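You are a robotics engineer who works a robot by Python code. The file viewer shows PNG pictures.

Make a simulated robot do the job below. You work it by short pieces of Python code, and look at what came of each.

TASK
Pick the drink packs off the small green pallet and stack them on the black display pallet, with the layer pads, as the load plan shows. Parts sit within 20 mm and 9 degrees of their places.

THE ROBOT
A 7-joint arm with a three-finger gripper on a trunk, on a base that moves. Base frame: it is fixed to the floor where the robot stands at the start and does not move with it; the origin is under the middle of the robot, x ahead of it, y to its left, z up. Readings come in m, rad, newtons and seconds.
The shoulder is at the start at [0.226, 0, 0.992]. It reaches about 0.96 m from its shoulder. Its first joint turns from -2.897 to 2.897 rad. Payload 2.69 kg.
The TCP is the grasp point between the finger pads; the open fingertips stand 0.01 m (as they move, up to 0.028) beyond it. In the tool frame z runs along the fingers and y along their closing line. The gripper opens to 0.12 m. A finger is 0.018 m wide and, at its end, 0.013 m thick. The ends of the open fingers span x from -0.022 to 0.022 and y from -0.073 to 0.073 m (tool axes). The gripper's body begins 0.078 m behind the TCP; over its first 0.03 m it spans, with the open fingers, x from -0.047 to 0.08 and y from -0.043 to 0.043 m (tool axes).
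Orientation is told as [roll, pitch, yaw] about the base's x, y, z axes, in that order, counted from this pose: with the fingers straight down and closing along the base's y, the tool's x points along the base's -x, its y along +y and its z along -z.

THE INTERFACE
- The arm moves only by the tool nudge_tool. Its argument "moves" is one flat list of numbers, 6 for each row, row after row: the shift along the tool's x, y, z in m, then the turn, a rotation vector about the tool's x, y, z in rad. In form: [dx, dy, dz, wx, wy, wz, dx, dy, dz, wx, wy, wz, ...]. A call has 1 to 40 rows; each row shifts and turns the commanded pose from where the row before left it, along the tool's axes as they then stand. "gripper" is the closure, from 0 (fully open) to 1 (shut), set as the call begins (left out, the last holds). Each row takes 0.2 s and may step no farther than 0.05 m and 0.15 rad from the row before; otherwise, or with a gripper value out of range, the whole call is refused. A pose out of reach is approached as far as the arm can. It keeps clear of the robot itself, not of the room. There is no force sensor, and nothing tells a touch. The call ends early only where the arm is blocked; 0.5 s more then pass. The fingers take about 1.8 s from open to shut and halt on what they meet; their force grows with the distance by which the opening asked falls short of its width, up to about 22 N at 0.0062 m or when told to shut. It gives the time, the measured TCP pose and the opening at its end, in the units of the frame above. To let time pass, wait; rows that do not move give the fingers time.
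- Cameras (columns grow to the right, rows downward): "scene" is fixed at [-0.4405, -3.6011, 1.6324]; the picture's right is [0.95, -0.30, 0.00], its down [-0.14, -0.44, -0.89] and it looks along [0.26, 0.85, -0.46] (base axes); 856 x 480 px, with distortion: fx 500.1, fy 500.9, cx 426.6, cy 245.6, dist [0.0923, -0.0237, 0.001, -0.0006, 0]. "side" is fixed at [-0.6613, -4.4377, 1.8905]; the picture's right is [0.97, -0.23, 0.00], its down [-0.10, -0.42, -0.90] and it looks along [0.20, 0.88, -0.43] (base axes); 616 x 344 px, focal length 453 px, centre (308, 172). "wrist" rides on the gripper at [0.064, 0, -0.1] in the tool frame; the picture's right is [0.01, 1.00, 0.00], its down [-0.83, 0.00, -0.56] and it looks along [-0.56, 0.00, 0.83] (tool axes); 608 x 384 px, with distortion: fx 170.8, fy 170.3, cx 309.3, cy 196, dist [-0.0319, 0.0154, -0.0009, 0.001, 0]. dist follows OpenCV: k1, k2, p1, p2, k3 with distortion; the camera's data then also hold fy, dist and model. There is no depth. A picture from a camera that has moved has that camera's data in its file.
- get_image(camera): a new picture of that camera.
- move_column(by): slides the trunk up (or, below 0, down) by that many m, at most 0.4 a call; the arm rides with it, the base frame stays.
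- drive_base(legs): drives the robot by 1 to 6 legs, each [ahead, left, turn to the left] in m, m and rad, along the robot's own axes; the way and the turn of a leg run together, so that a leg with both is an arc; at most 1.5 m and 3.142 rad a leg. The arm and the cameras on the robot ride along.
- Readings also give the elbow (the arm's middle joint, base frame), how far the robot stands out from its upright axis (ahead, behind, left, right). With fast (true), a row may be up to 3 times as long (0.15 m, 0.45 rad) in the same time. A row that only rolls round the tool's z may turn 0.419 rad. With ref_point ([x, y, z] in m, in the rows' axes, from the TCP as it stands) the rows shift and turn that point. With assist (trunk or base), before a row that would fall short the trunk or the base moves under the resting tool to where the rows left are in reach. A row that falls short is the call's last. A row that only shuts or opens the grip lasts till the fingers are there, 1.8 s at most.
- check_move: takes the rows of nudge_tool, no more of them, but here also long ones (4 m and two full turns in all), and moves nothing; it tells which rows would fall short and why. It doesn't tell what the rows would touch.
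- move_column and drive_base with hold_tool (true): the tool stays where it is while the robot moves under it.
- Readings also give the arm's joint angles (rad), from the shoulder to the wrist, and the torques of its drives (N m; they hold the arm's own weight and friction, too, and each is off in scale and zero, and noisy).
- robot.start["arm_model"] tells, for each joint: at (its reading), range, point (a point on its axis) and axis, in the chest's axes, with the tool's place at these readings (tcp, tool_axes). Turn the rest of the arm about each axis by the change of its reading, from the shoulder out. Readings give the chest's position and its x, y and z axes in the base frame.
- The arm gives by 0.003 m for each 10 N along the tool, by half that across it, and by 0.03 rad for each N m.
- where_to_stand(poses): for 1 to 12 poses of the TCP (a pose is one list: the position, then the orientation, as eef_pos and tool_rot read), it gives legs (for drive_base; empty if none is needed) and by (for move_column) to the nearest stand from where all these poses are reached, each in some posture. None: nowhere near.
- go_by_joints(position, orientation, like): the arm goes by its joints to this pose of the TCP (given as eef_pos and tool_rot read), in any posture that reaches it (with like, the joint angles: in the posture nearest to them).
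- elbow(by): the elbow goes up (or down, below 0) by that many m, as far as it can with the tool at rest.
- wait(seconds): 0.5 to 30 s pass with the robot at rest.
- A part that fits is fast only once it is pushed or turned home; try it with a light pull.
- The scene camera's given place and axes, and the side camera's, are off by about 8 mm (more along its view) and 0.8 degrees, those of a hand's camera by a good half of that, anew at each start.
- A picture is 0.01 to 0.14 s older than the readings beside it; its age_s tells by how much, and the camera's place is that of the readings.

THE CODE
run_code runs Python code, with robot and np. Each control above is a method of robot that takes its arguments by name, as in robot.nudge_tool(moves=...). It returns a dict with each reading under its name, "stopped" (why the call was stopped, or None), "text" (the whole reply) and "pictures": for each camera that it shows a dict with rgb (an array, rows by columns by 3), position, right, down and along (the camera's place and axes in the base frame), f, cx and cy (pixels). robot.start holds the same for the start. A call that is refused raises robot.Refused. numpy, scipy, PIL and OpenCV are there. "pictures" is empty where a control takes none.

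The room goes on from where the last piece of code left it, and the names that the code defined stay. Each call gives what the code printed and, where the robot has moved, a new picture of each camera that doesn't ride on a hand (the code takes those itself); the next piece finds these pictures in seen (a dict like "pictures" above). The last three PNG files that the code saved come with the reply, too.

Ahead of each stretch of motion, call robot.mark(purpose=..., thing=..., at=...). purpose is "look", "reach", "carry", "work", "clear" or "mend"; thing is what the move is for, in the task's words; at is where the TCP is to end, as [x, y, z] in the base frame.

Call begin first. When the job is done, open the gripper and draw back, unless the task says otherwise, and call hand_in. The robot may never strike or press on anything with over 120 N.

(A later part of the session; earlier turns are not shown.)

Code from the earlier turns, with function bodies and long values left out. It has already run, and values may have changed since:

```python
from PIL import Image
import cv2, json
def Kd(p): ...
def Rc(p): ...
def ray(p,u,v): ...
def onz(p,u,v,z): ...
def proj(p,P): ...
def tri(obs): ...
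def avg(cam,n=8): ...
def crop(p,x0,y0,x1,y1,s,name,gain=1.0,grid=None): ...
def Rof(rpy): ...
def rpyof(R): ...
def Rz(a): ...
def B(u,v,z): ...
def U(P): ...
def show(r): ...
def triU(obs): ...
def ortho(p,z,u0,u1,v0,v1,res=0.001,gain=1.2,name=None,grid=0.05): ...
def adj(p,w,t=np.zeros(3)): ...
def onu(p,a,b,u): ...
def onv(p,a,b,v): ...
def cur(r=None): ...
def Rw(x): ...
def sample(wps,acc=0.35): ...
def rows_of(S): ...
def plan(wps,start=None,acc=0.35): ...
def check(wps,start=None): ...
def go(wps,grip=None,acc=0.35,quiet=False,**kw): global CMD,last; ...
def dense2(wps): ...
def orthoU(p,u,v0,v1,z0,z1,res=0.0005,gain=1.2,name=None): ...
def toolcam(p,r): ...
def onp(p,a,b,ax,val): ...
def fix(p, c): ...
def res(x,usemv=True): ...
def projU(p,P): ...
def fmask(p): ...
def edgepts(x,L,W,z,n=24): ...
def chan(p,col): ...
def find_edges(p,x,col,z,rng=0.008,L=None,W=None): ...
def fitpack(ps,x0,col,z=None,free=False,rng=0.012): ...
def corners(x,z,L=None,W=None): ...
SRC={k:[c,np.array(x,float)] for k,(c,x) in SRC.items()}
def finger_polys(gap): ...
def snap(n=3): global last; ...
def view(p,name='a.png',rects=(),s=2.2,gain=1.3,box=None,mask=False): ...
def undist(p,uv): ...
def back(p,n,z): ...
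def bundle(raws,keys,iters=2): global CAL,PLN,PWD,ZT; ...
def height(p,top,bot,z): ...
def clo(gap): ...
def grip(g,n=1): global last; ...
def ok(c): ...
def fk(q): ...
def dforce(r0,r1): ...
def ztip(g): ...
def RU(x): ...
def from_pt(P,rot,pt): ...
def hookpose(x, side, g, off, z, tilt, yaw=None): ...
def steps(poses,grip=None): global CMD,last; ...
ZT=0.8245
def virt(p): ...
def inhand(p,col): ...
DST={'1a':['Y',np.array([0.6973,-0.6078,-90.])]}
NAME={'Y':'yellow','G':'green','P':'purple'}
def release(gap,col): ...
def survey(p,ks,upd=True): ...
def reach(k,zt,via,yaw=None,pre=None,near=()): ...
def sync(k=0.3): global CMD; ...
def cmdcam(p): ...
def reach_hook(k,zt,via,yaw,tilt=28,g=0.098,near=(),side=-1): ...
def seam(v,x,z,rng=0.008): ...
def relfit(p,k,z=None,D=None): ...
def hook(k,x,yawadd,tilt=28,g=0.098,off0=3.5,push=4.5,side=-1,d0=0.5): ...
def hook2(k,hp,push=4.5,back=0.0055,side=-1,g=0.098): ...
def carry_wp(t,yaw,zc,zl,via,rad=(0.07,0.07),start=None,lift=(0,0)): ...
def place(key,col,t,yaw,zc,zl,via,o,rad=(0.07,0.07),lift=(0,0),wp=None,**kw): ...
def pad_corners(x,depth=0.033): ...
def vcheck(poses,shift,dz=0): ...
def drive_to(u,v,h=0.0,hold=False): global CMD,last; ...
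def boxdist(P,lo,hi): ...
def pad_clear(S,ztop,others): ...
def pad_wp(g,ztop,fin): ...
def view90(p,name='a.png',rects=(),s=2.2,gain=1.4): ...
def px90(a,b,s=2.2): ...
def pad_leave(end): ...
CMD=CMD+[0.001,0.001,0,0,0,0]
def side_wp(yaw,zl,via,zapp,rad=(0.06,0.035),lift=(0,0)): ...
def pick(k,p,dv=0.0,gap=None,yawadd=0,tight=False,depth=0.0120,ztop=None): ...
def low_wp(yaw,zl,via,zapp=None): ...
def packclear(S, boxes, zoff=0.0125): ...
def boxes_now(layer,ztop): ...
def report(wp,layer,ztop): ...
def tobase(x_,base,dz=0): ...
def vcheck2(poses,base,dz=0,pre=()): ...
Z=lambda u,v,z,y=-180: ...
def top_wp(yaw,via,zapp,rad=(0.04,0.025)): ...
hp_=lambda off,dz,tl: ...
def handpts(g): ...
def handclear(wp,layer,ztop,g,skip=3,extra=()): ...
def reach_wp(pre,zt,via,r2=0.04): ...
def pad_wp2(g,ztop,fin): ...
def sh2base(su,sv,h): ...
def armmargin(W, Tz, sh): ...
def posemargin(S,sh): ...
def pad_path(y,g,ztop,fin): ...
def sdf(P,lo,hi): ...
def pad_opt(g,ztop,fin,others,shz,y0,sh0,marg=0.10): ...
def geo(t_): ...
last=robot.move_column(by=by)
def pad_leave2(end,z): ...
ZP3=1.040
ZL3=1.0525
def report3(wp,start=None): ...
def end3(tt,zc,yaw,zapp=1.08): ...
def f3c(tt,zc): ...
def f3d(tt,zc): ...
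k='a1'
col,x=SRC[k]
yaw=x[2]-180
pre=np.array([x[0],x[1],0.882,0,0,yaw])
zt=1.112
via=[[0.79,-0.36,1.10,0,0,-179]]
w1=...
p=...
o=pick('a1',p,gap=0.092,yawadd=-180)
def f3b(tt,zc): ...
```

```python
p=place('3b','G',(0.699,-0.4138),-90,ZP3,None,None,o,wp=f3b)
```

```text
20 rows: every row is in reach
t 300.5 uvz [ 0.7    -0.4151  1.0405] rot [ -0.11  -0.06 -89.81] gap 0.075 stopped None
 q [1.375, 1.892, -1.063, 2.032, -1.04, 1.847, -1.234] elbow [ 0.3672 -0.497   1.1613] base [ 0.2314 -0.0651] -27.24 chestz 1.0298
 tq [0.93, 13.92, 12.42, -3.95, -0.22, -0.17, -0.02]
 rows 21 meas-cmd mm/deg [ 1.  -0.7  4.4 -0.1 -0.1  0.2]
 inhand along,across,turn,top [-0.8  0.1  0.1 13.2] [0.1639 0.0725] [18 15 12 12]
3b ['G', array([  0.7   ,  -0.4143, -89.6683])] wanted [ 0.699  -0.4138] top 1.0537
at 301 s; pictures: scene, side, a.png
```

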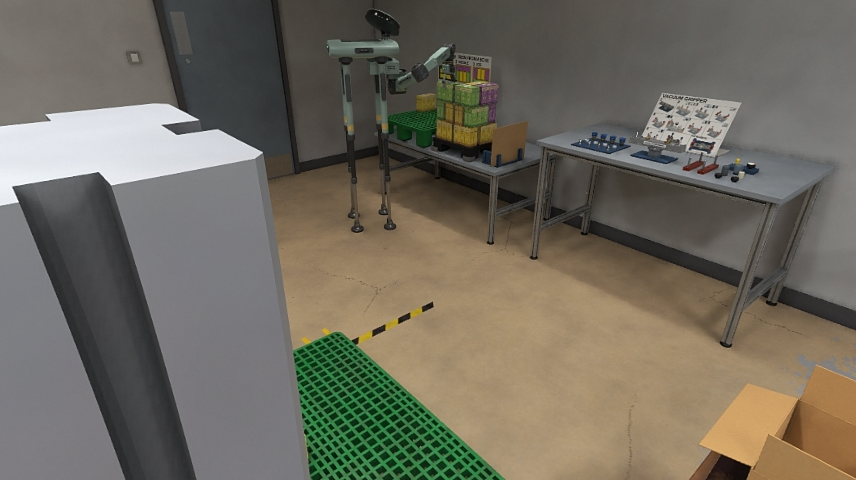

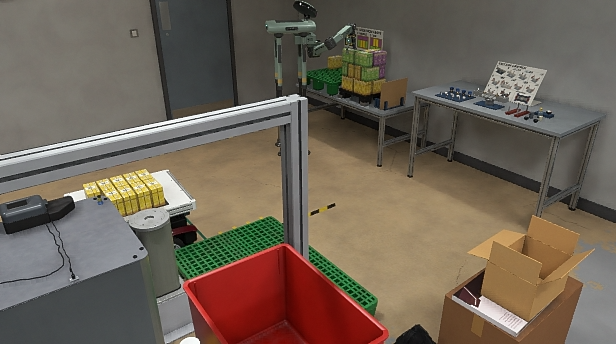

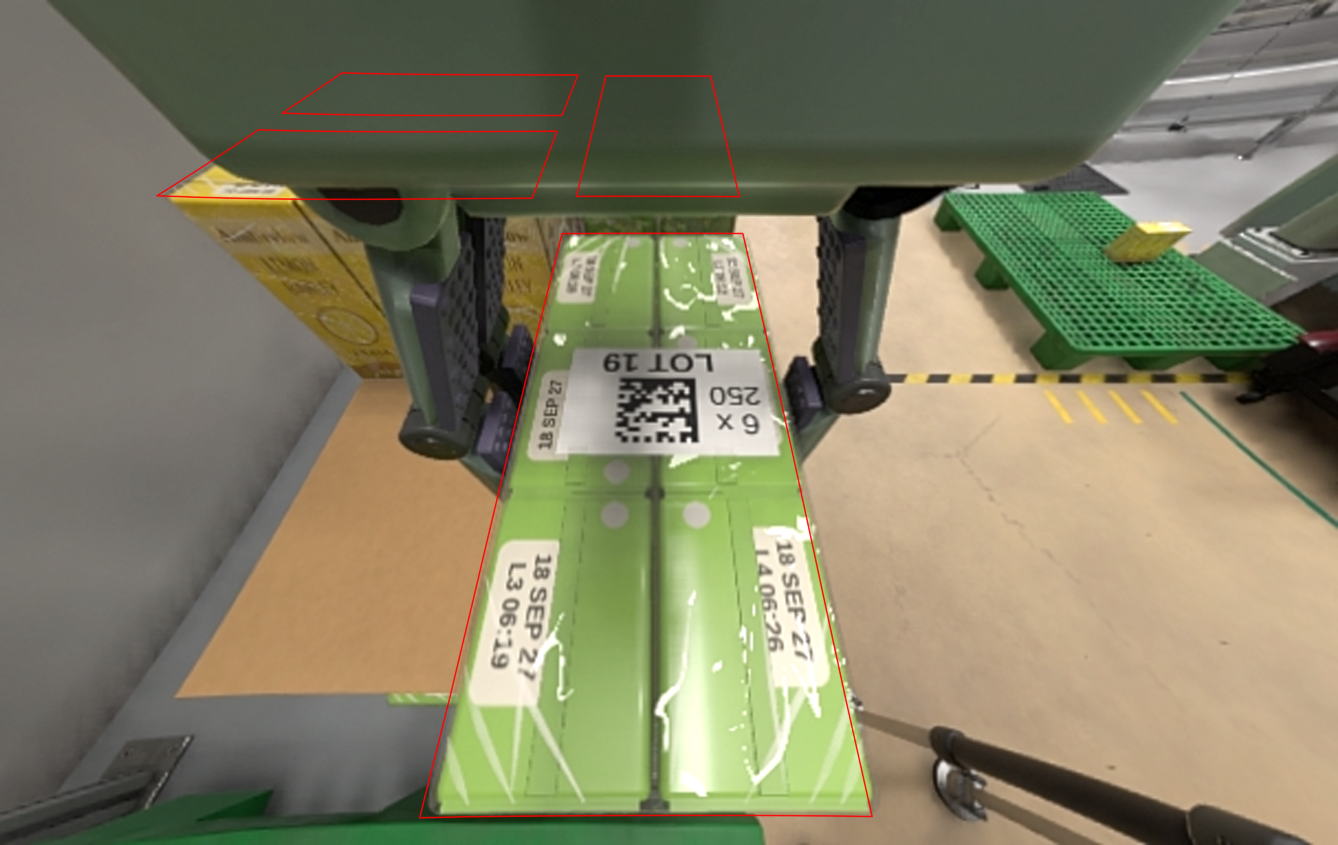

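```python
print(last['text'])
pre_=[Z(0.70,-0.414,1.11,-90),Z(0.80,-0.25,1.10,-135)]
def seq():
    return [Z(0.95,0.0,1.05,-179),Z(1.093,0.296,0.90,-179),Z(1.093,0.296,0.812,-179),Z(1.08,0.28,0.90,-179),Z(0.95,-0.05,1.06,-180),Z(0.865,-0.28,1.08,-180),Z(0.8365,-0.464,1.08,-180),Z(0.8365,-0.464,1.036,-180),Z(0.8365,-0.464,1.112,-180),Z(0.95,-0.25,1.08,-180),Z(1.091,-0.085,0.90,-180),Z(1.091,-0.085,0.812,-180),Z(1.06,-0.10,0.95,-180),Z(0.90,-0.23,1.08,-180),Z(0.8365,-0.369,1.08,-180),Z(0.8365,-0.369,1.036,-180),Z(0.8365,-0.369,1.112,-180)]
for su,sv in [(0.45,-0.05),(0.48,-0.05),(0.48,0.0),(0.50,-0.03),(0.52,0.0),(0.54,0.03)]:
    b=np.round(sh2base(su,sv,-27.24),3); vcheck2(seq(),b,0,pre_)
```

```text
t: 300.5
eef_pos: [0.8066, -0.1086, 1.0405]
tool_rot: [-0.002, -0.001, -1.166]
finger_gap: 0.075
joint angles: [1.375, 1.892, -1.063, 2.032, -1.04, 1.847, -1.234]
joint torques: [0.93, 13.92, 12.42, -3.95, -0.22, -0.17, -0.02]
elbow: [0.5322, -0.314, 1.1613]
joints allow a turn about the tool's z of: [0.349, -1.745]
trunk travel left (down, up): [-0.608, 0.005]
robot x, y, heading: [0.2384, 0.0305, -0.074]
stands out: [0.639, 0.306, 0.306, 0.397]
chest position: [0.3633, 0.0202, 1.0298]
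chest axes: [[0.9973, -0.0728, -0.0005], [0.0728, 0.9973, 0.0001], [0.0005, -0.0001, 1.0]]
[  0.249   0.053 -27.24 ] 0 19 would fall short: row 4, 5 (row 4: the arm is stretched; short by 0.025 m and 0.0 rad; another posture of the arm reaches the last pose; with assist the robot looks for a place from which the rows are in reach)
[  0.279   0.053 -27.24 ] 0 19 every row is in reach
[  0.279   0.103 -27.24 ] 0 19 every row is in reach
[  0.299   0.073 -27.24 ] 0 19 every row is in reach
[  0.319   0.103 -27.24 ] 0 19 every row is in reach
[  0.339   0.133 -27.24 ] 0 19 every row is in reach
at 301 s; pictures: scene, side
```

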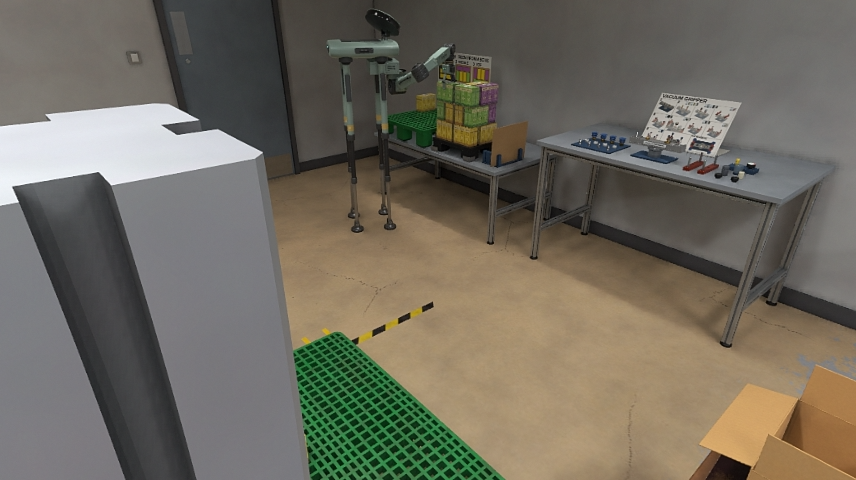

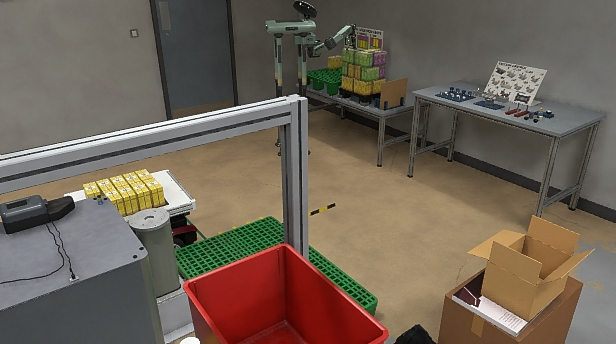

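```python
s=seen['scene']
def floorpt(s,px,z=0.0):
    K=np.array([[500.1,0,426.6],[0,500.9,245.6],[0,0,1]]); d=np.array([0.0923,-0.0237,0.001,-0.0006,0])
    n=cv2.undistortPoints(np.array([[px]],float),K,d)[0,0]
    r=np.array(s['along'])+n[0]*np.array(s['right'])+n[1]*np.array(s['down']); o_=np.array(s['position'])
    return U(o_+r*(z-o_[2])/r[2])
F=np.array([floorpt(s,px,0.01) for px in [(357,229),(390,226.3),(354,215.3),(384.5,212)]]); print(F, F.mean(0))
Fc=(F-F.mean(0))[:,:2]; print((Rz(np.radians(27.24))[:2,:2]@Fc.T).T, Fc)
```

```text
[[-0.0174 -0.2146  0.01  ]
 [ 0.1998 -0.336   0.01  ]
 [ 0.1037  0.013   0.01  ]
 [ 0.3272 -0.0899  0.01  ]] [ 0.1534 -0.1569  0.01  ]
[[-0.1253 -0.1295]
 [ 0.1233 -0.138 ]
 [-0.1219  0.1283]
 [ 0.1239  0.1392]] [[-0.1707 -0.0577]
 [ 0.0465 -0.1791]
 [-0.0497  0.1698]
 [ 0.1739  0.067 ]]
at 301 s; pictures: none, as the robot has not moved
```

```python
w1=[([CMD[0],CMD[1],1.112,0,0,CMD[5]],(0.025,0.05),0.9),([0.78,-0.25,1.105,0,0,-135],0,1)]
c=check(w1); h=handclear(w1,'3',ZL3+0.004,0.092,skip=2)
if ok(c):
    release(0.092,'G'); go(w1)
    x=SRC['c6'][1]
    robot.mark(purpose='reach',thing=NAME['Y']+' drink pack',at=B(x[0],x[1],0.812).tolist())
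    drive_to(0.285,0.11,-27.24); print(CMD)
    yaw=x[2]-180; pre=np.array([x[0],x[1],0.882,0,0,yaw])
    w2=[([0.99,0.17,1.02,0,0,-168],0.25,1),(pre+[0,0,0.04,0,0,0],(0.1,0.04),1),(pre,0,0.7)]
    c=check(w2); handclear(w2,'3',ZL3+0.004,0.092,skip=0)
    if ok(c):
        go(w2); p=snap(); print(relfit(p,'c6')); view(p,rects=[corners(SRC[j][1],ZT) for j in ['c6','c2']])
```

```text
10 rows: every row is in reach
 hand clearance {'3b': 6}
 grip t 301.3 gap 0.0928 meas-cmd [ 1.1 -1.3  0.3  0.  -0.1  0.2] None
t 303.7 uvz [ 0.7802 -0.2503  1.1049] rot [  -0.06   -0.34 -135.01] gap 0.0928 stopped None
 q [0.92, 2.08, -1.023, 1.906, -0.885, 1.847, -0.026] elbow [ 0.5115 -0.4627  1.2226] base [ 0.2314 -0.0651] -27.24 chestz 1.0308
 tq [0.86, 11.32, 8.64, -3.32, -0.1, 0.01, 0.02]
 rows 10 meas-cmd mm/deg [ 0.2 -0.3 -0.1 -0.1 -0.3 -0. ]
t 306.0 uvz [ 0.832  -0.0747  1.1052] rot [  -0.06   -0.23 -134.96] gap 0.0928 stopped None
 q [0.923, 2.08, -1.021, 1.908, -0.885, 1.847, -0.028] elbow [ 0.5642 -0.2888  1.2225] base [0.2819 0.1101] -27.07 chestz 1.0308
 tq [0.6, 11.33, 8.42, -3.2, -0.06, -0.05, 0.07]
[   0.832    -0.0747    1.1051   -0.0286   -0.1146 -134.956 ]
14 rows: every row is in reach
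 hand clearance {'c6': 35}
t 309.4 uvz [1.0935 0.2941 0.8816] rot [   0.11   -0.17 -179.36] gap 0.0928 stopped None
 q [-0.473, 1.785, -1.73, 0.888, -1.307, 1.588, 0.86] elbow [0.8373 0.0407 1.1017] base [0.282  0.1104] -27.07 chestz 1.0317
 tq [-0.11, 23.75, 7.67, -1.18, 0.05, 0.03, 0.1]
 rows 14 meas-cmd mm/deg [ 0.7 -1.5 -0.4  0.1 -0.2 -0.2]
[1.094  0.3013 0.6739 0.8265]
at 309 s; pictures: scene, side, a.png
```

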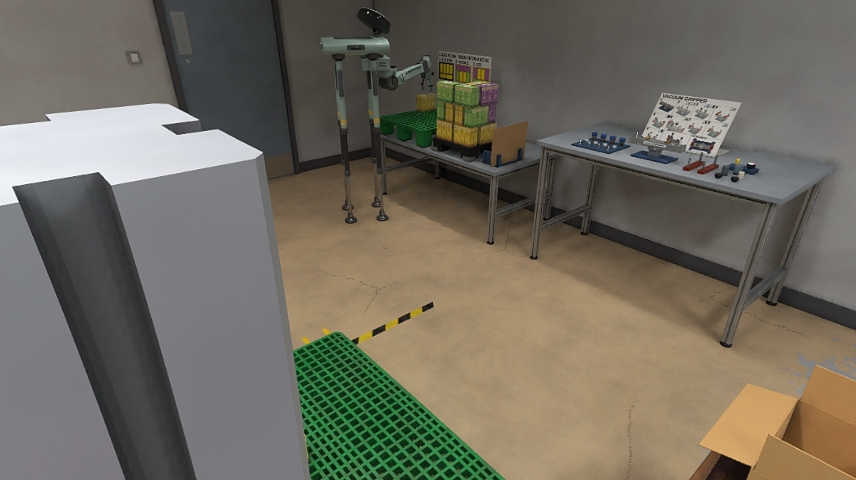

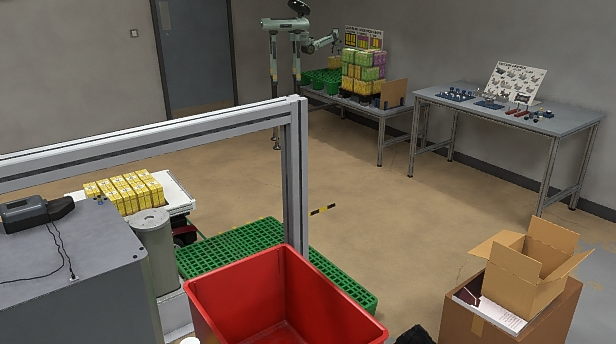

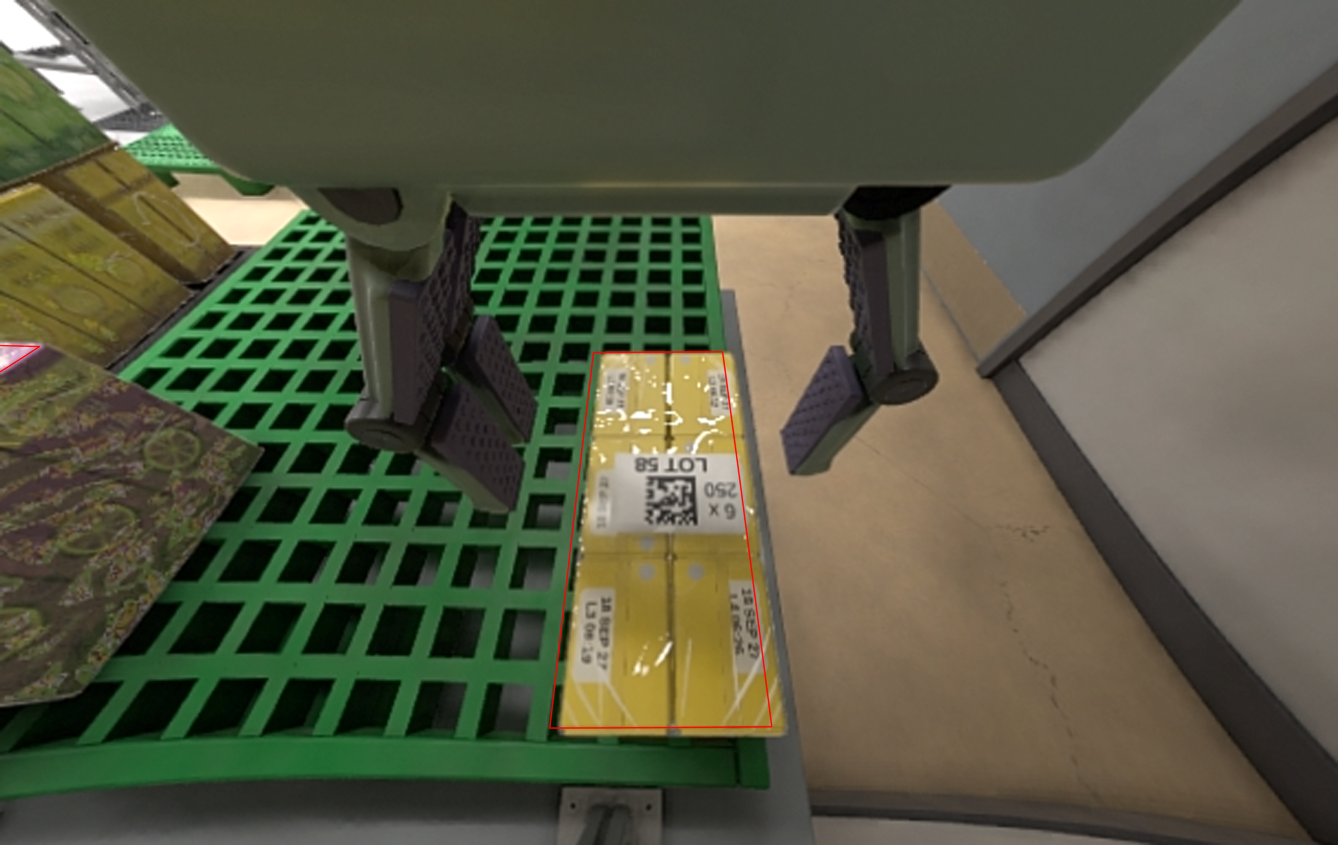

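```python
o=pick('c6',p,yawadd=-180)
def f3e(tt,zc):
    return [([CMD[0]-0.002,CMD[1]-0.002,0.90,0,0,CMD[5]],(0.06,0.12),0.9),([0.93,-0.02,1.055,0,0,-180],0.25,1),([0.872,-0.20,1.082,0,0,-180],0.15,1),([0.858,-0.39,1.08,0,0,-180],0.06,1),([tt[0],tt[1],1.078,0,0,-180],0,0.7)]
if o is not None:
    tt=np.array([0.8365,-0.4625]); wp=f3e(tt,ZP3); c=check(wp); r_=report3(wp); print(plan(wp,acc=0.25).round(3))
```

```text
rel [1.094  0.3013 0.6739 0.8265]
 rows 5 meas-cmd mm/deg [ 0.9 -1.3  0.1  0.1 -0.2 -0. ]
 grip t 311.5 gap 0.0747 meas-cmd [ 0.8 -1.4 -0.1  0.1 -0.2 -0. ] None
 inhand along,across,turn,top [ 2.5  0.7  0.1 10.2] [0.1657 0.0725] [17 14 12 12]
23 rows: every row is in reach
{'3a': 28, '3d': 21, '3b': 14, 'stack': 34}
[[   1.094    0.301    0.814    0.       0.    -179.326]
 [   1.094    0.301    0.82     0.       0.    -179.326]
 [   1.093    0.301    0.837    0.       0.    -179.326]
 [   1.091    0.296    0.864    0.       0.    -179.335]
 [   1.081    0.276    0.896    0.       0.    -179.375]
 [   1.064    0.245    0.923    0.       0.    -179.441]
 [   1.046    0.209    0.944    0.       0.    -179.517]
 [   1.027    0.171    0.962    0.       0.    -179.597]
 [   1.008    0.133    0.98     0.       0.    -179.674]
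 [   0.989    0.094    0.998    0.       0.    -179.748]
 [   0.97     0.056    1.015    0.       0.    -179.817]
 [   0.952    0.016    1.031    0.       0.    -179.881]
 [   0.934   -0.024    1.045    0.       0.    -179.936]
 [   0.917   -0.065    1.058    0.       0.    -179.979]
 [   0.902   -0.107    1.068    0.       0.    -180.   ]
 [   0.889   -0.151    1.074    0.       0.    -180.   ]
 [   0.878   -0.196    1.078    0.       0.    -180.   ]
 [   0.871   -0.242    1.08     0.       0.    -180.   ]
 [   0.866   -0.288    1.081    0.       0.    -180.   ]
 [   0.862   -0.334    1.081    0.       0.    -180.   ]
 [   0.857   -0.377    1.08     0.       0.    -180.   ]
 [   0.85    -0.414    1.079    0.       0.    -180.   ]
 [   0.843   -0.441    1.079    0.       0.    -180.   ]
 [   0.838   -0.457    1.078    0.       0.    -180.   ]
 [   0.836   -0.462    1.078    0.       0.    -180.   ]]
at 312 s; pictures: scene, side, a.png
```

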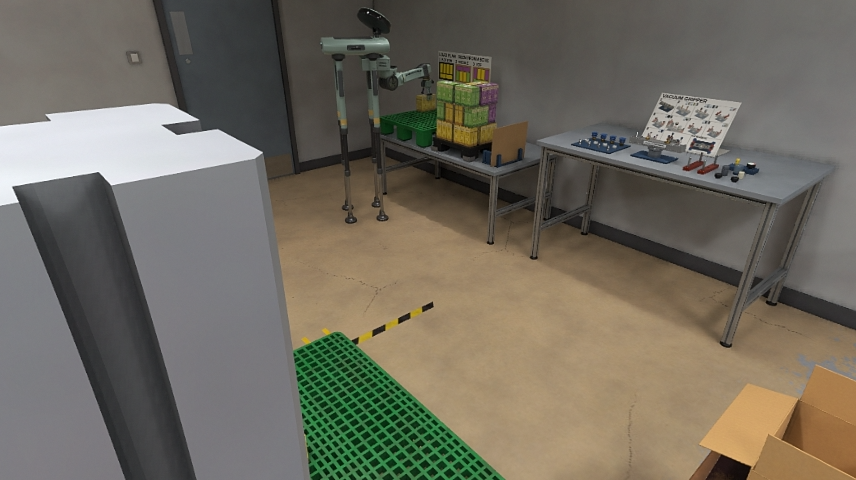

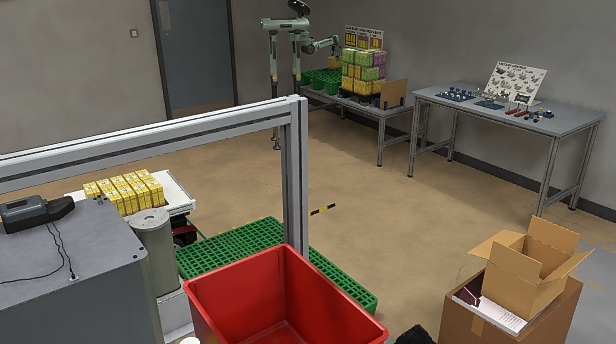

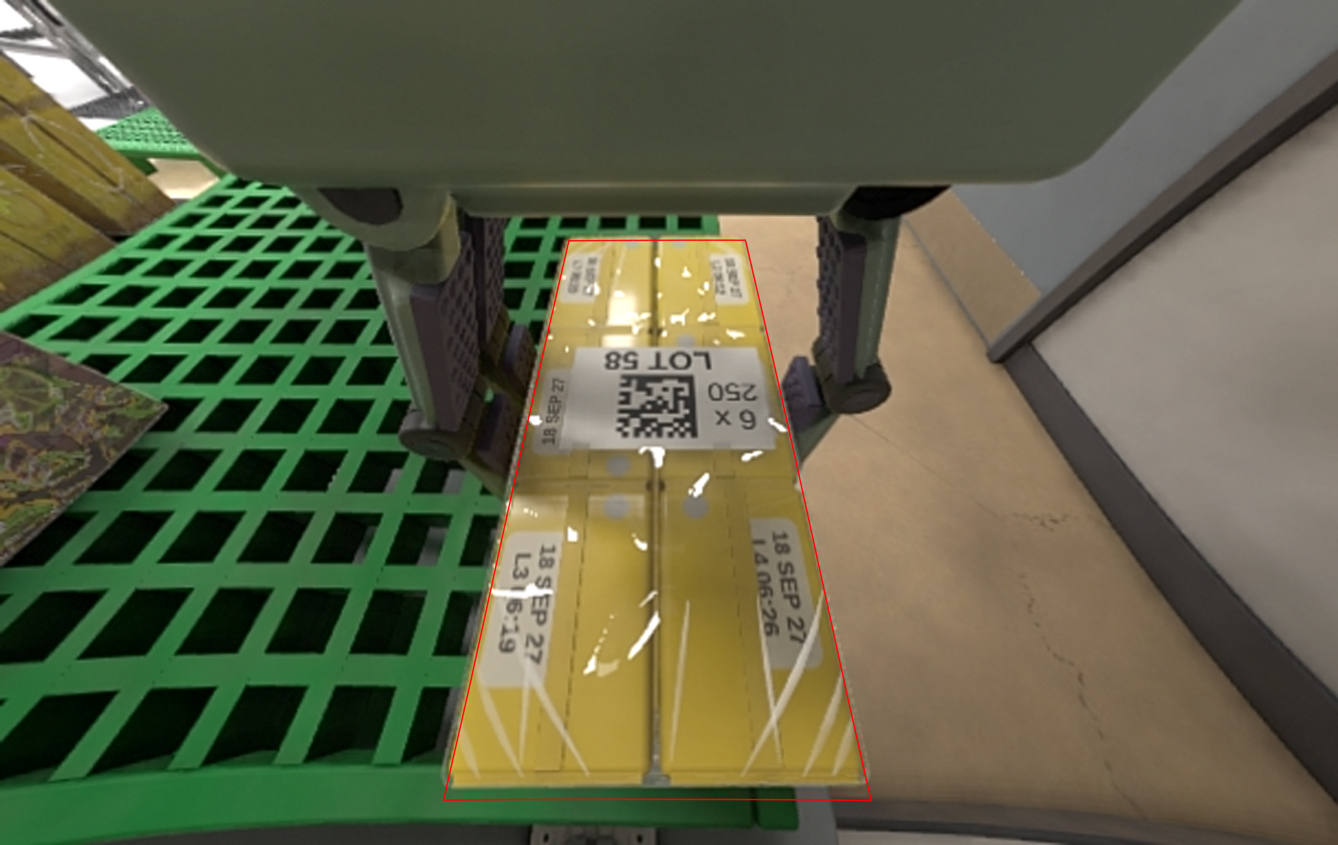

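```python
tt=np.array([0.8395,-0.4620]); wp=f3e(tt,ZP3)
robot.mark(purpose='carry',thing=NAME['Y']+' drink pack',at=B(tt[0],tt[1],1.041).tolist())
go(wp,acc=0.25); p=snap(); o2=inhand(p,'Y')
for j in ['3d','3c']:
    try: print(j,relfit(p,j,ZL3+0.001,D=DST),DST[j])
    except Exception as e: print(j,e)
view(p,rects=[corners(d[1],ZL3+0.001) for j,d in DST.items() if j[0]=='3'])
```

```text
t 317.5 uvz [ 0.8404 -0.463   1.0781] rot [  -0.06    0.06 -180.05] gap 0.0747 stopped None
 q [1.031, 1.934, -1.295, 1.084, -1.358, 1.97, -0.325] elbow [ 0.5411 -0.322   1.1649] base [0.282  0.1104] -27.07 chestz 1.0303
 tq [0.86, 29.11, 13.99, -1.21, -0.08, -0.03, 0.07]
 rows 24 meas-cmd mm/deg [ 0.9 -1.   0.1 -0.1  0.1 -0. ]
 inhand along,across,turn,top [ 1.5  0.1  0.2 11.3] [0.1634 0.0725] [17 22 12 12]
3d [   0.8348   -0.5583 -180.2166    1.0535] ['Y', array([   0.8354,   -0.5592, -179.8423])]
3c [   0.8377   -0.6521 -180.0279    1.0535] ['P', array([   0.8358,   -0.6544, -180.3985])]
at 317 s; pictures: scene, side, a.png
```

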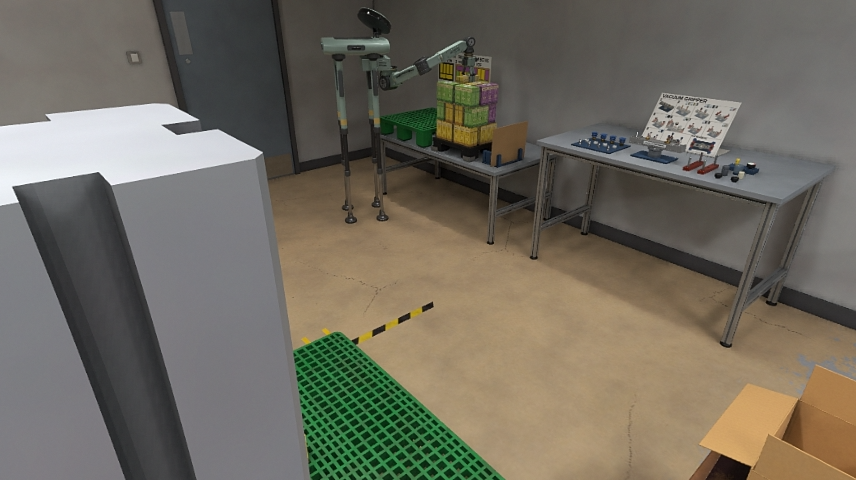

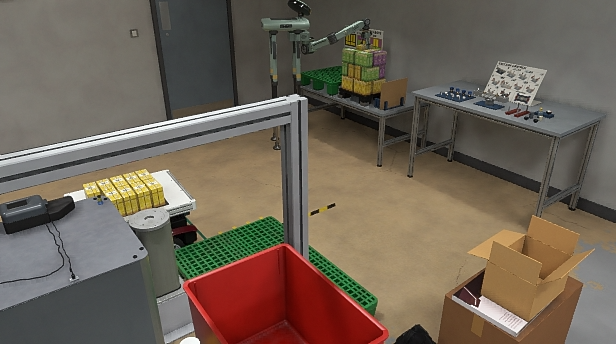

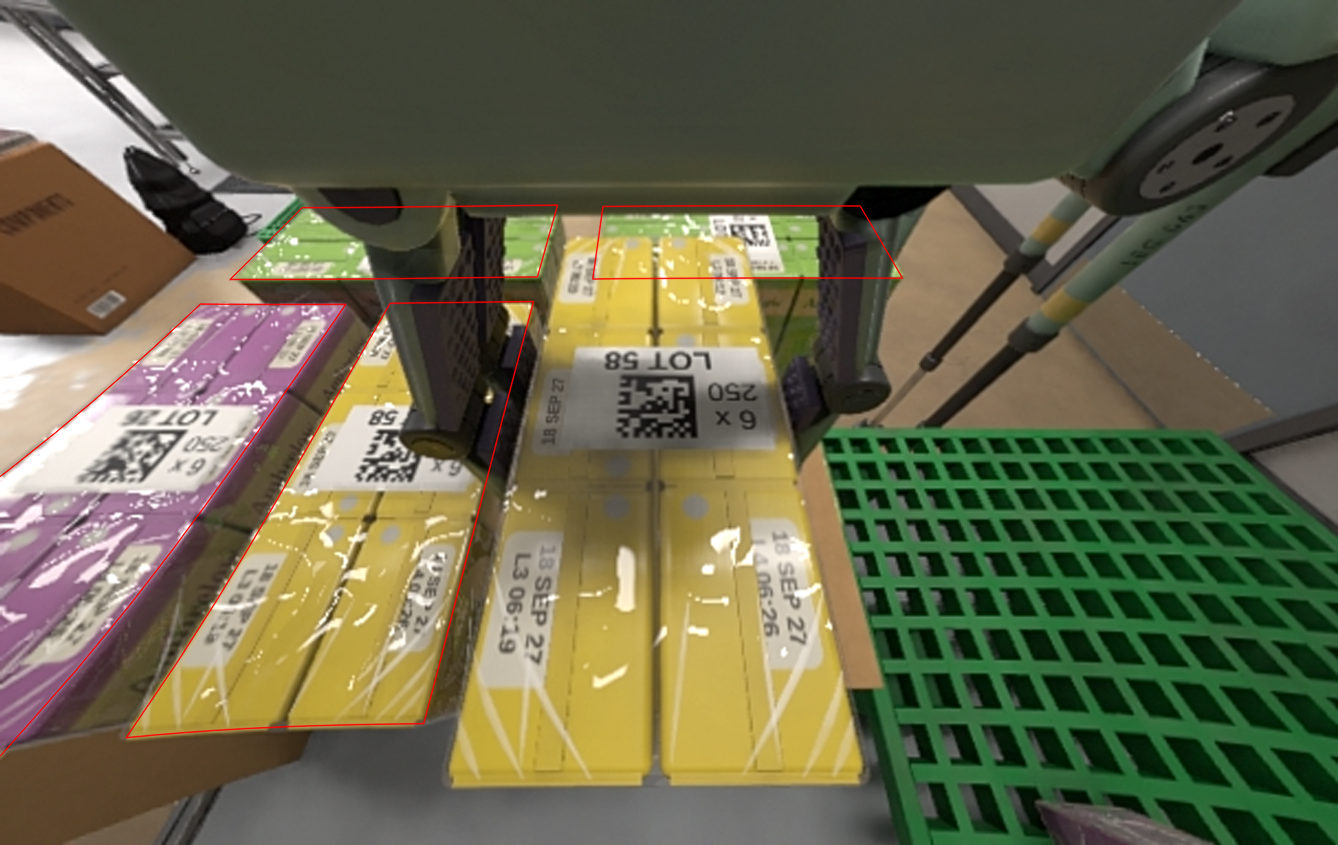

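```python
o=np.array([1.3,0,0,11.3])
p=place('3e','Y',(0.8358,-0.4630),-180,ZP3,None,None,o,wp=lambda tt,zc:[([tt[0],tt[1],1.066,0,0,-180],0.005,0.5),([tt[0],tt[1],zc+0.008,0,0,-180],0,0.4),([tt[0],tt[1],zc-0.0035,0,0,-180],0,0.15)])
k='c2'; col,x=SRC[k]; yaw=x[2]-180
pre=np.array([x[0],x[1]+0.001,0.882,0,0,yaw]); zt=1.112
via=[[0.93,-0.29,1.10,0,0,-180]]
w1=[([CMD[0],CMD[1],zt,0,0,CMD[5]],(0.012,0.04),0.75)]+[(w,0.25,1) for w in via]+[(pre+[0,0,0.06,0,0,0],(0.12,0.06),1),(pre,0,0.7)]
c=check(w1); h=handclear(w1,'3',ZL3+0.004,0.081,skip=3); print(plan(w1).round(3))
```

```text
5 rows: every row is in reach
t 318.7 uvz [ 0.8374 -0.4631  1.0412] rot [   0.23    0.17 -180.05] gap 0.0747 stopped None
 q [1.079, 1.878, -1.311, 1.189, -1.372, 1.915, -0.288] elbow [ 0.5249 -0.3362  1.1458] base [0.282  0.1104] -27.07 chestz 1.0306
 tq [0.59, 23.38, 11.36, -0.88, -0.02, 0.07, 0.02]
 rows 5 meas-cmd mm/deg [ 0.3 -0.1  3.7  0.2  0.2 -0. ]
 inhand along,across,turn,top [ 2.   0.   0.1 11.2] [0.1645 0.0725] [17 22 12 12]
3e ['Y', array([   0.8354,   -0.4631, -179.9461])] wanted [ 0.8358 -0.463 ] top 1.0524
16 rows: every row is in reach
 hand clearance {'c2': 32, '3d': 26, '3e': 21}
[[   0.837   -0.463    1.037    0.       0.    -180.   ]
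 [   0.837   -0.463    1.046    0.       0.    -180.   ]
 [   0.837   -0.463    1.071    0.       0.    -180.   ]
 [   0.839   -0.46     1.106    0.       0.    -180.   ]
 [   0.859   -0.422    1.109    0.       0.    -180.   ]
 [   0.882   -0.38     1.104    0.       0.    -180.003]
 [   0.906   -0.34     1.095    0.       0.    -180.012]
 [   0.93    -0.301    1.083    0.       0.    -180.025]
 [   0.955   -0.263    1.068    0.       0.    -180.044]
 [   0.98    -0.227    1.048    0.       0.    -180.068]
 [   1.006   -0.194    1.026    0.       0.    -180.097]
 [   1.031   -0.161    1.001    0.       0.    -180.129]
 [   1.054   -0.132    0.975    0.       0.    -180.159]
 [   1.073   -0.107    0.946    0.       0.    -180.184]
 [   1.087   -0.09     0.914    0.       0.    -180.201]
 [   1.091   -0.085    0.89     0.       0.    -180.206]
 [   1.091   -0.085    0.882    0.       0.    -180.207]]
at 319 s; pictures: scene, side, a.png
```

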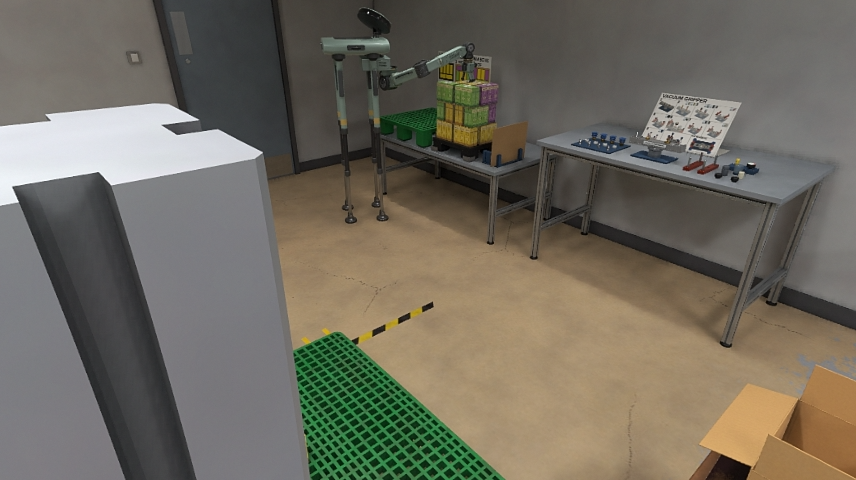

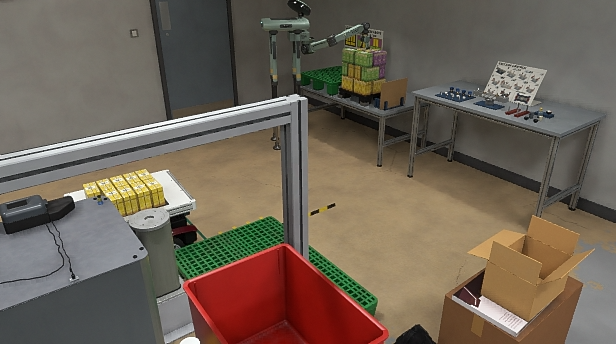

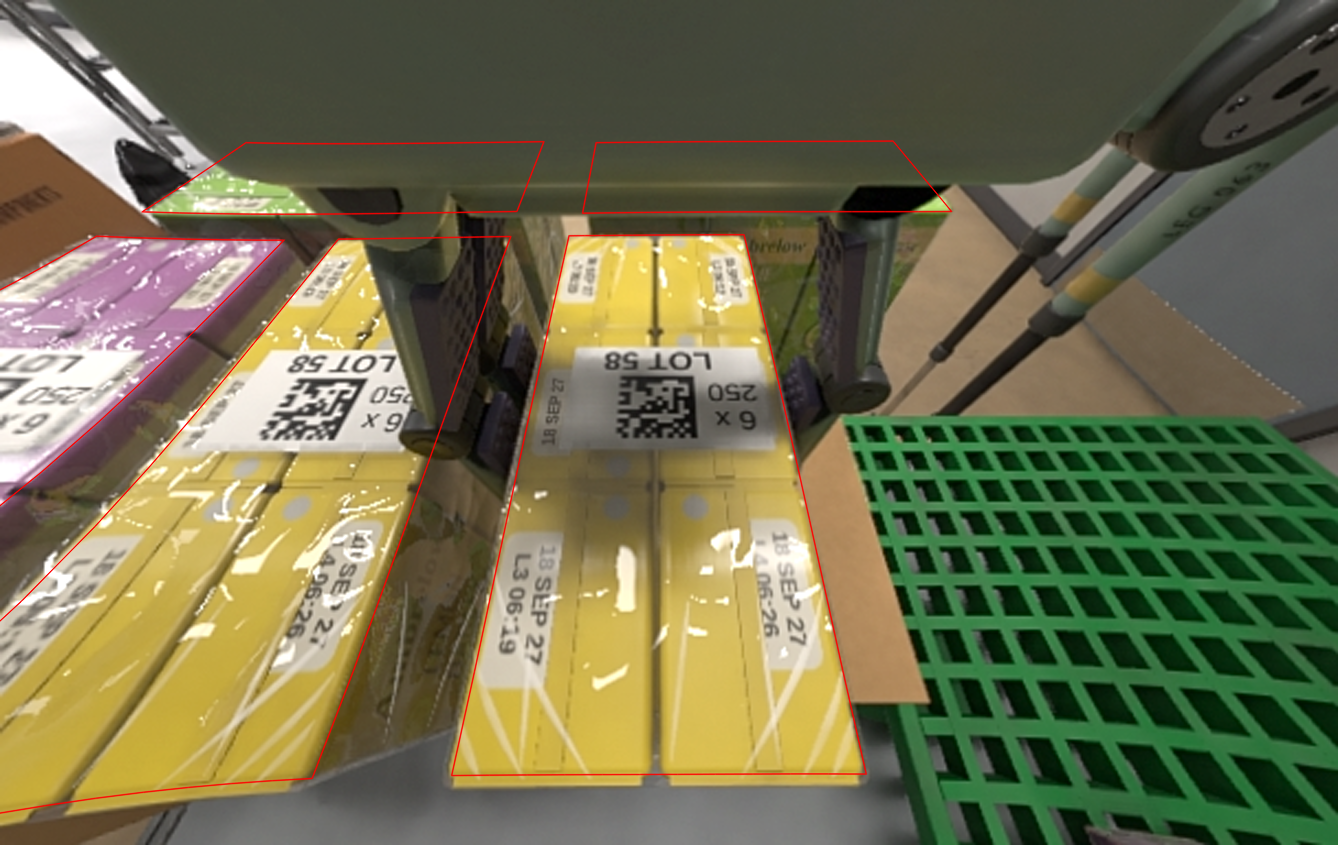

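```python
A=avg('scene')
im=A['rgb'] if isinstance(A,dict) else A
Image.fromarray(np.clip(im[20:150,360:520]*1.35,0,255).astype(np.uint8)).resize((1280,1040),Image.BICUBIC).save('a.png')
am=robot.start['arm_model']; print(am)
```

```text
{'at': [1.48754, 1.72631, -0.93026, 2.18899, -1.03655, 1.97222, -2.27783], 'range': [[-2.86234, 2.86234], [-1.15192, 2.16421], [-2.56563, 2.56563], [0.03491, 2.56563], [-2.86234, 2.86234], [-2.00713, 2.00713], [-3.00197, 3.00197]], 'point': [[0.1, 0.0, 0.1], [0.1, 0.0, 0.0], [0.1089, -0.1063, 0.0167], [0.1575, -0.3488, 0.0766], [0.2448, -0.2932, 0.1382], [0.3911, -0.1219, 0.234], [0.3911, -0.1218, 0.164]], 'axis': [[0.0, 0.0, -1.0], [-0.9965, -0.0831, 0.0], [0.0821, -0.9845, 0.1548], [-0.6058, 0.074, 0.7921], [0.5973, 0.7, 0.3914], [-0.7608, 0.649, 0.0004], [0.0002, 0.0007, -1.0]], 'slides': [False, False, False, False, False, False, False], 'tcp': [0.3911, -0.1217, -0.0014], 'tool_axes': [[-1.0, -0.0007, -0.0002], [-0.0007, 1.0, 0.0007], [0.0002, 0.0007, -1.0]]}
at 319 s; pictures: a.png
```

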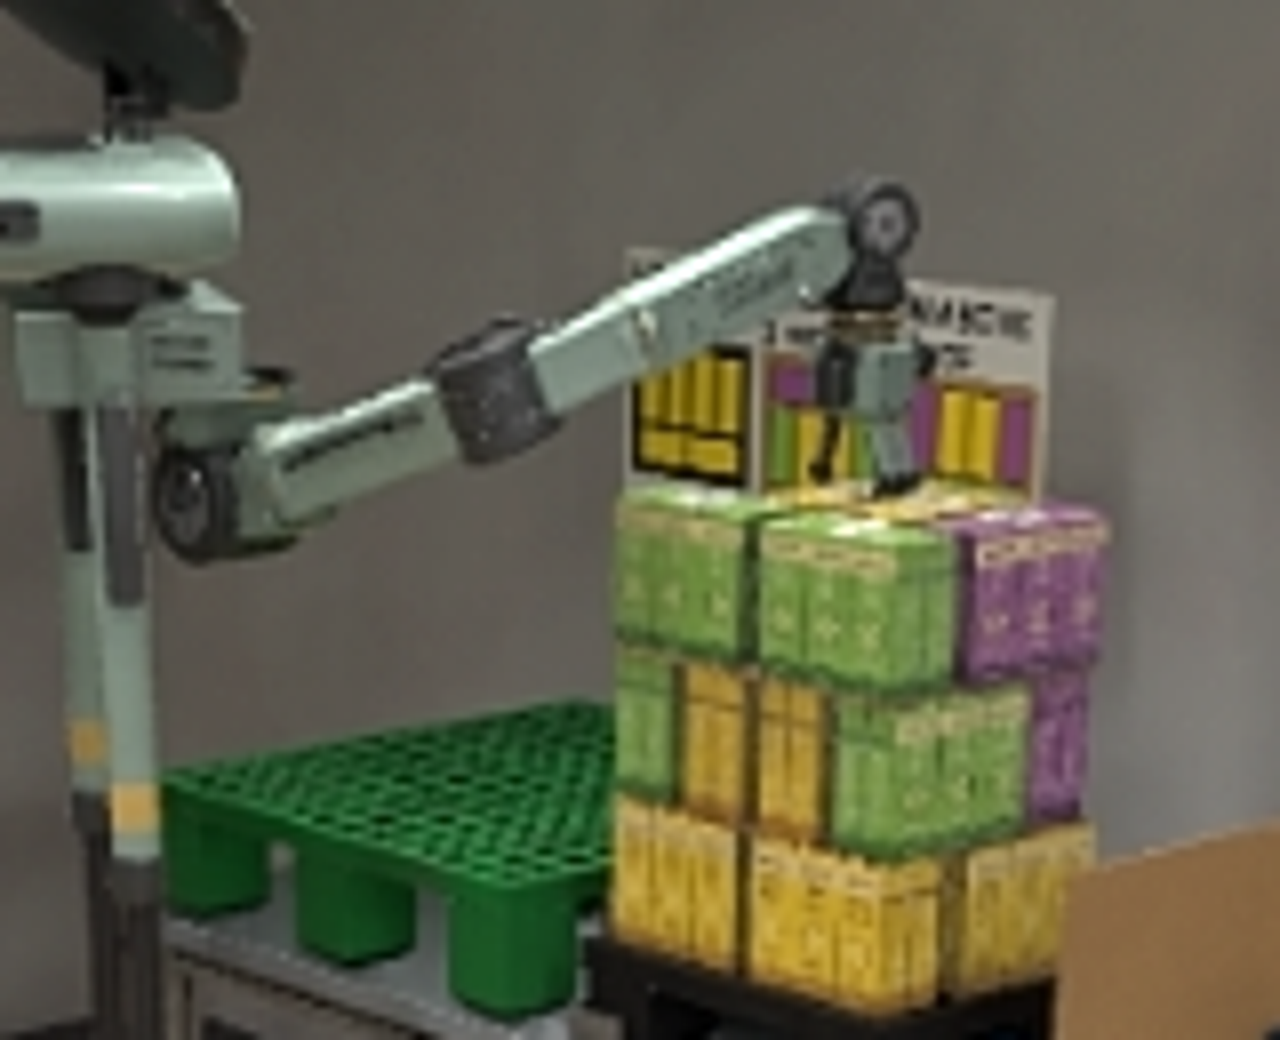

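```python
def shoulder():
    c_=np.array(last['chest position']); ax=np.array(last['chest axes']); return U(c_+0.1*ax[0])
def elbows(S,sw=-3,Sh=None):
    Sh=shoulder() if Sh is None else Sh; out=[]
    for s_ in S:
        W=s_[:3]-0.2354*RU(s_)[:,2]; d=W-Sh; L=np.linalg.norm(d); e=d/L; r_=np.sqrt(max(0.3625**2-L*L/4,0))
        h=np.cross(e,[0,0,1]); h/=np.linalg.norm(h); up=np.cross(h,e); a=np.radians(sw)
        out.append((Sh+d/2+r_*(np.cos(a)*h+np.sin(a)*up),W))
    return Sh,out
def armclear(S,sw=-3,Sh=None,extra=()):
    Sh,E=elbows(S,sw,Sh); bx=[b for b in boxes_now('3',1.057) if b[0][0]=='3']+list(extra); out={}
    for k_,lo,hi in bx:
        de=min(boxdist(e[None],lo,hi).min()-0.06 for e,W in E)
        dl=min(boxdist(np.r_[np.linspace(Sh,e,10),np.linspace(e,W,10)],lo,hi).min()-0.05 for e,W in E)
        out[k_]=int(min(de,dl)*1000)
    return out
print(elbows([cur()])[1][0][0],U(last['elbow']))
print(armclear(plan(w1+[([x[0],x[1],0.812,0,0,yaw],0,0.4)])))
via=[[0.91,-0.22,1.105,0,0,-180]]
w1b=[([CMD[0],CMD[1],zt,0,0,CMD[5]],(0.012,0.04),0.75)]+[(w,0.25,1) for w in via]+[(pre+[0,0,0.09,0,0,0],(0.12,0.08),1),(pre,0,0.7)]
print(armclear(plan(w1b+[([x[0],x[1],0.812,0,0,yaw],0,0.4)]))); check(w1b); handclear(w1b,'3',ZL3+0.004,0.081,skip=3); print(plan(w1b).round(3))
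```

```text
[ 0.5235 -0.3356  1.1451] [ 0.5249 -0.3362  1.1458]
{'3a': 144, '3c': 210, '3d': 150, '3b': 31, '3e': 116}
{'3a': 144, '3c': 210, '3d': 150, '3b': 41, '3e': 118}
17 rows: every row is in reach
 hand clearance {'c2': 32, '3d': 25, '3e': 24}
[[   0.837   -0.463    1.037    0.       0.    -180.   ]
 [   0.837   -0.463    1.046    0.       0.    -180.   ]
 [   0.837   -0.463    1.07     0.       0.    -180.   ]
 [   0.838   -0.461    1.105    0.       0.    -180.   ]
 [   0.85    -0.42     1.111    0.       0.    -180.   ]
 [   0.864   -0.376    1.108    0.       0.    -180.002]
 [   0.881   -0.332    1.104    0.       0.    -180.006]
 [   0.9     -0.289    1.098    0.       0.    -180.015]
 [   0.921   -0.248    1.088    0.       0.    -180.028]
 [   0.946   -0.21     1.075    0.       0.    -180.048]
 [   0.974   -0.176    1.057    0.       0.    -180.074]
 [   1.005   -0.149    1.035    0.       0.    -180.109]
 [   1.036   -0.126    1.01     0.       0.    -180.144]
 [   1.061   -0.107    0.981    0.       0.    -180.173]
 [   1.08    -0.093    0.949    0.       0.    -180.194]
 [   1.089   -0.086    0.914    0.       0.    -180.205]
 [   1.091   -0.085    0.89     0.       0.    -180.207]
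 [   1.091   -0.085    0.882    0.       0.    -180.207]]
at 319 s; pictures: scene, side
```

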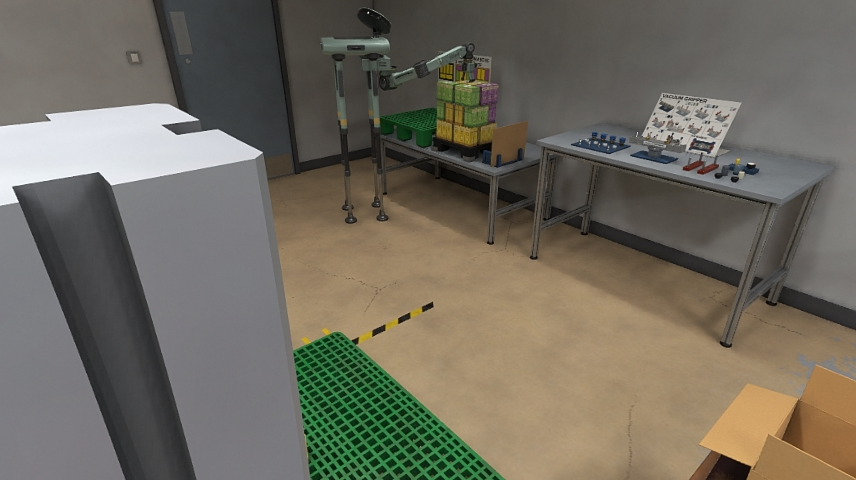

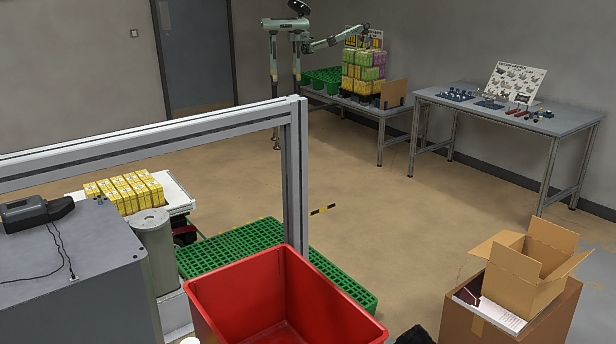

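```python
w1b=[([CMD[0],CMD[1],zt,0,0,CMD[5]],(0.008,0.04),0.7)]+w1b[1:]
print(plan(w1b)[:6].round(4))
if ok(check(w1b)):
    release(0.081,'Y')
    robot.mark(purpose='reach',thing=NAME[col]+' drink pack',at=B(x[0],x[1],0.812).tolist())
    go(w1b); p=snap(); print(relfit(p,'c2')); view(p,rects=[corners(SRC['c2'][1],ZT)])
```

```text
[[   0.8371   -0.463     1.0375    0.        0.     -180.    ]
 [   0.8371   -0.463     1.0457    0.        0.     -180.    ]
 [   0.8371   -0.463     1.0706    0.        0.     -180.    ]
 [   0.8371   -0.463     1.1039    0.        0.     -180.    ]
 [   0.8482   -0.4259    1.1109    0.        0.     -180.    ]
 [   0.8627   -0.3806    1.1088    0.        0.     -180.0013]]
17 rows: every row is in reach
 grip t 320.1 gap 0.0815 meas-cmd [-1.2 -0.3  0.4  0.2  0.2  0.1] None
t 324.0 uvz [ 1.0922 -0.0858  0.883 ] rot [   0.23    0.17 -180.05] gap 0.0815 stopped None
 q [0.321, 1.772, -1.604, 1.272, -1.374, 1.599, 0.478] elbow [ 0.7555 -0.222   1.0989] base [0.282  0.1104] -27.07 chestz 1.0303
 tq [0.7, 20.95, 10.29, -0.66, -0.13, -0.11, 0.11]
 rows 17 meas-cmd mm/deg [ 1.  -1.3  1.   0.2  0.2  0.2]
[ 1.0908 -0.0822 -0.568   0.8251]
at 324 s; pictures: scene, side, a.png
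```

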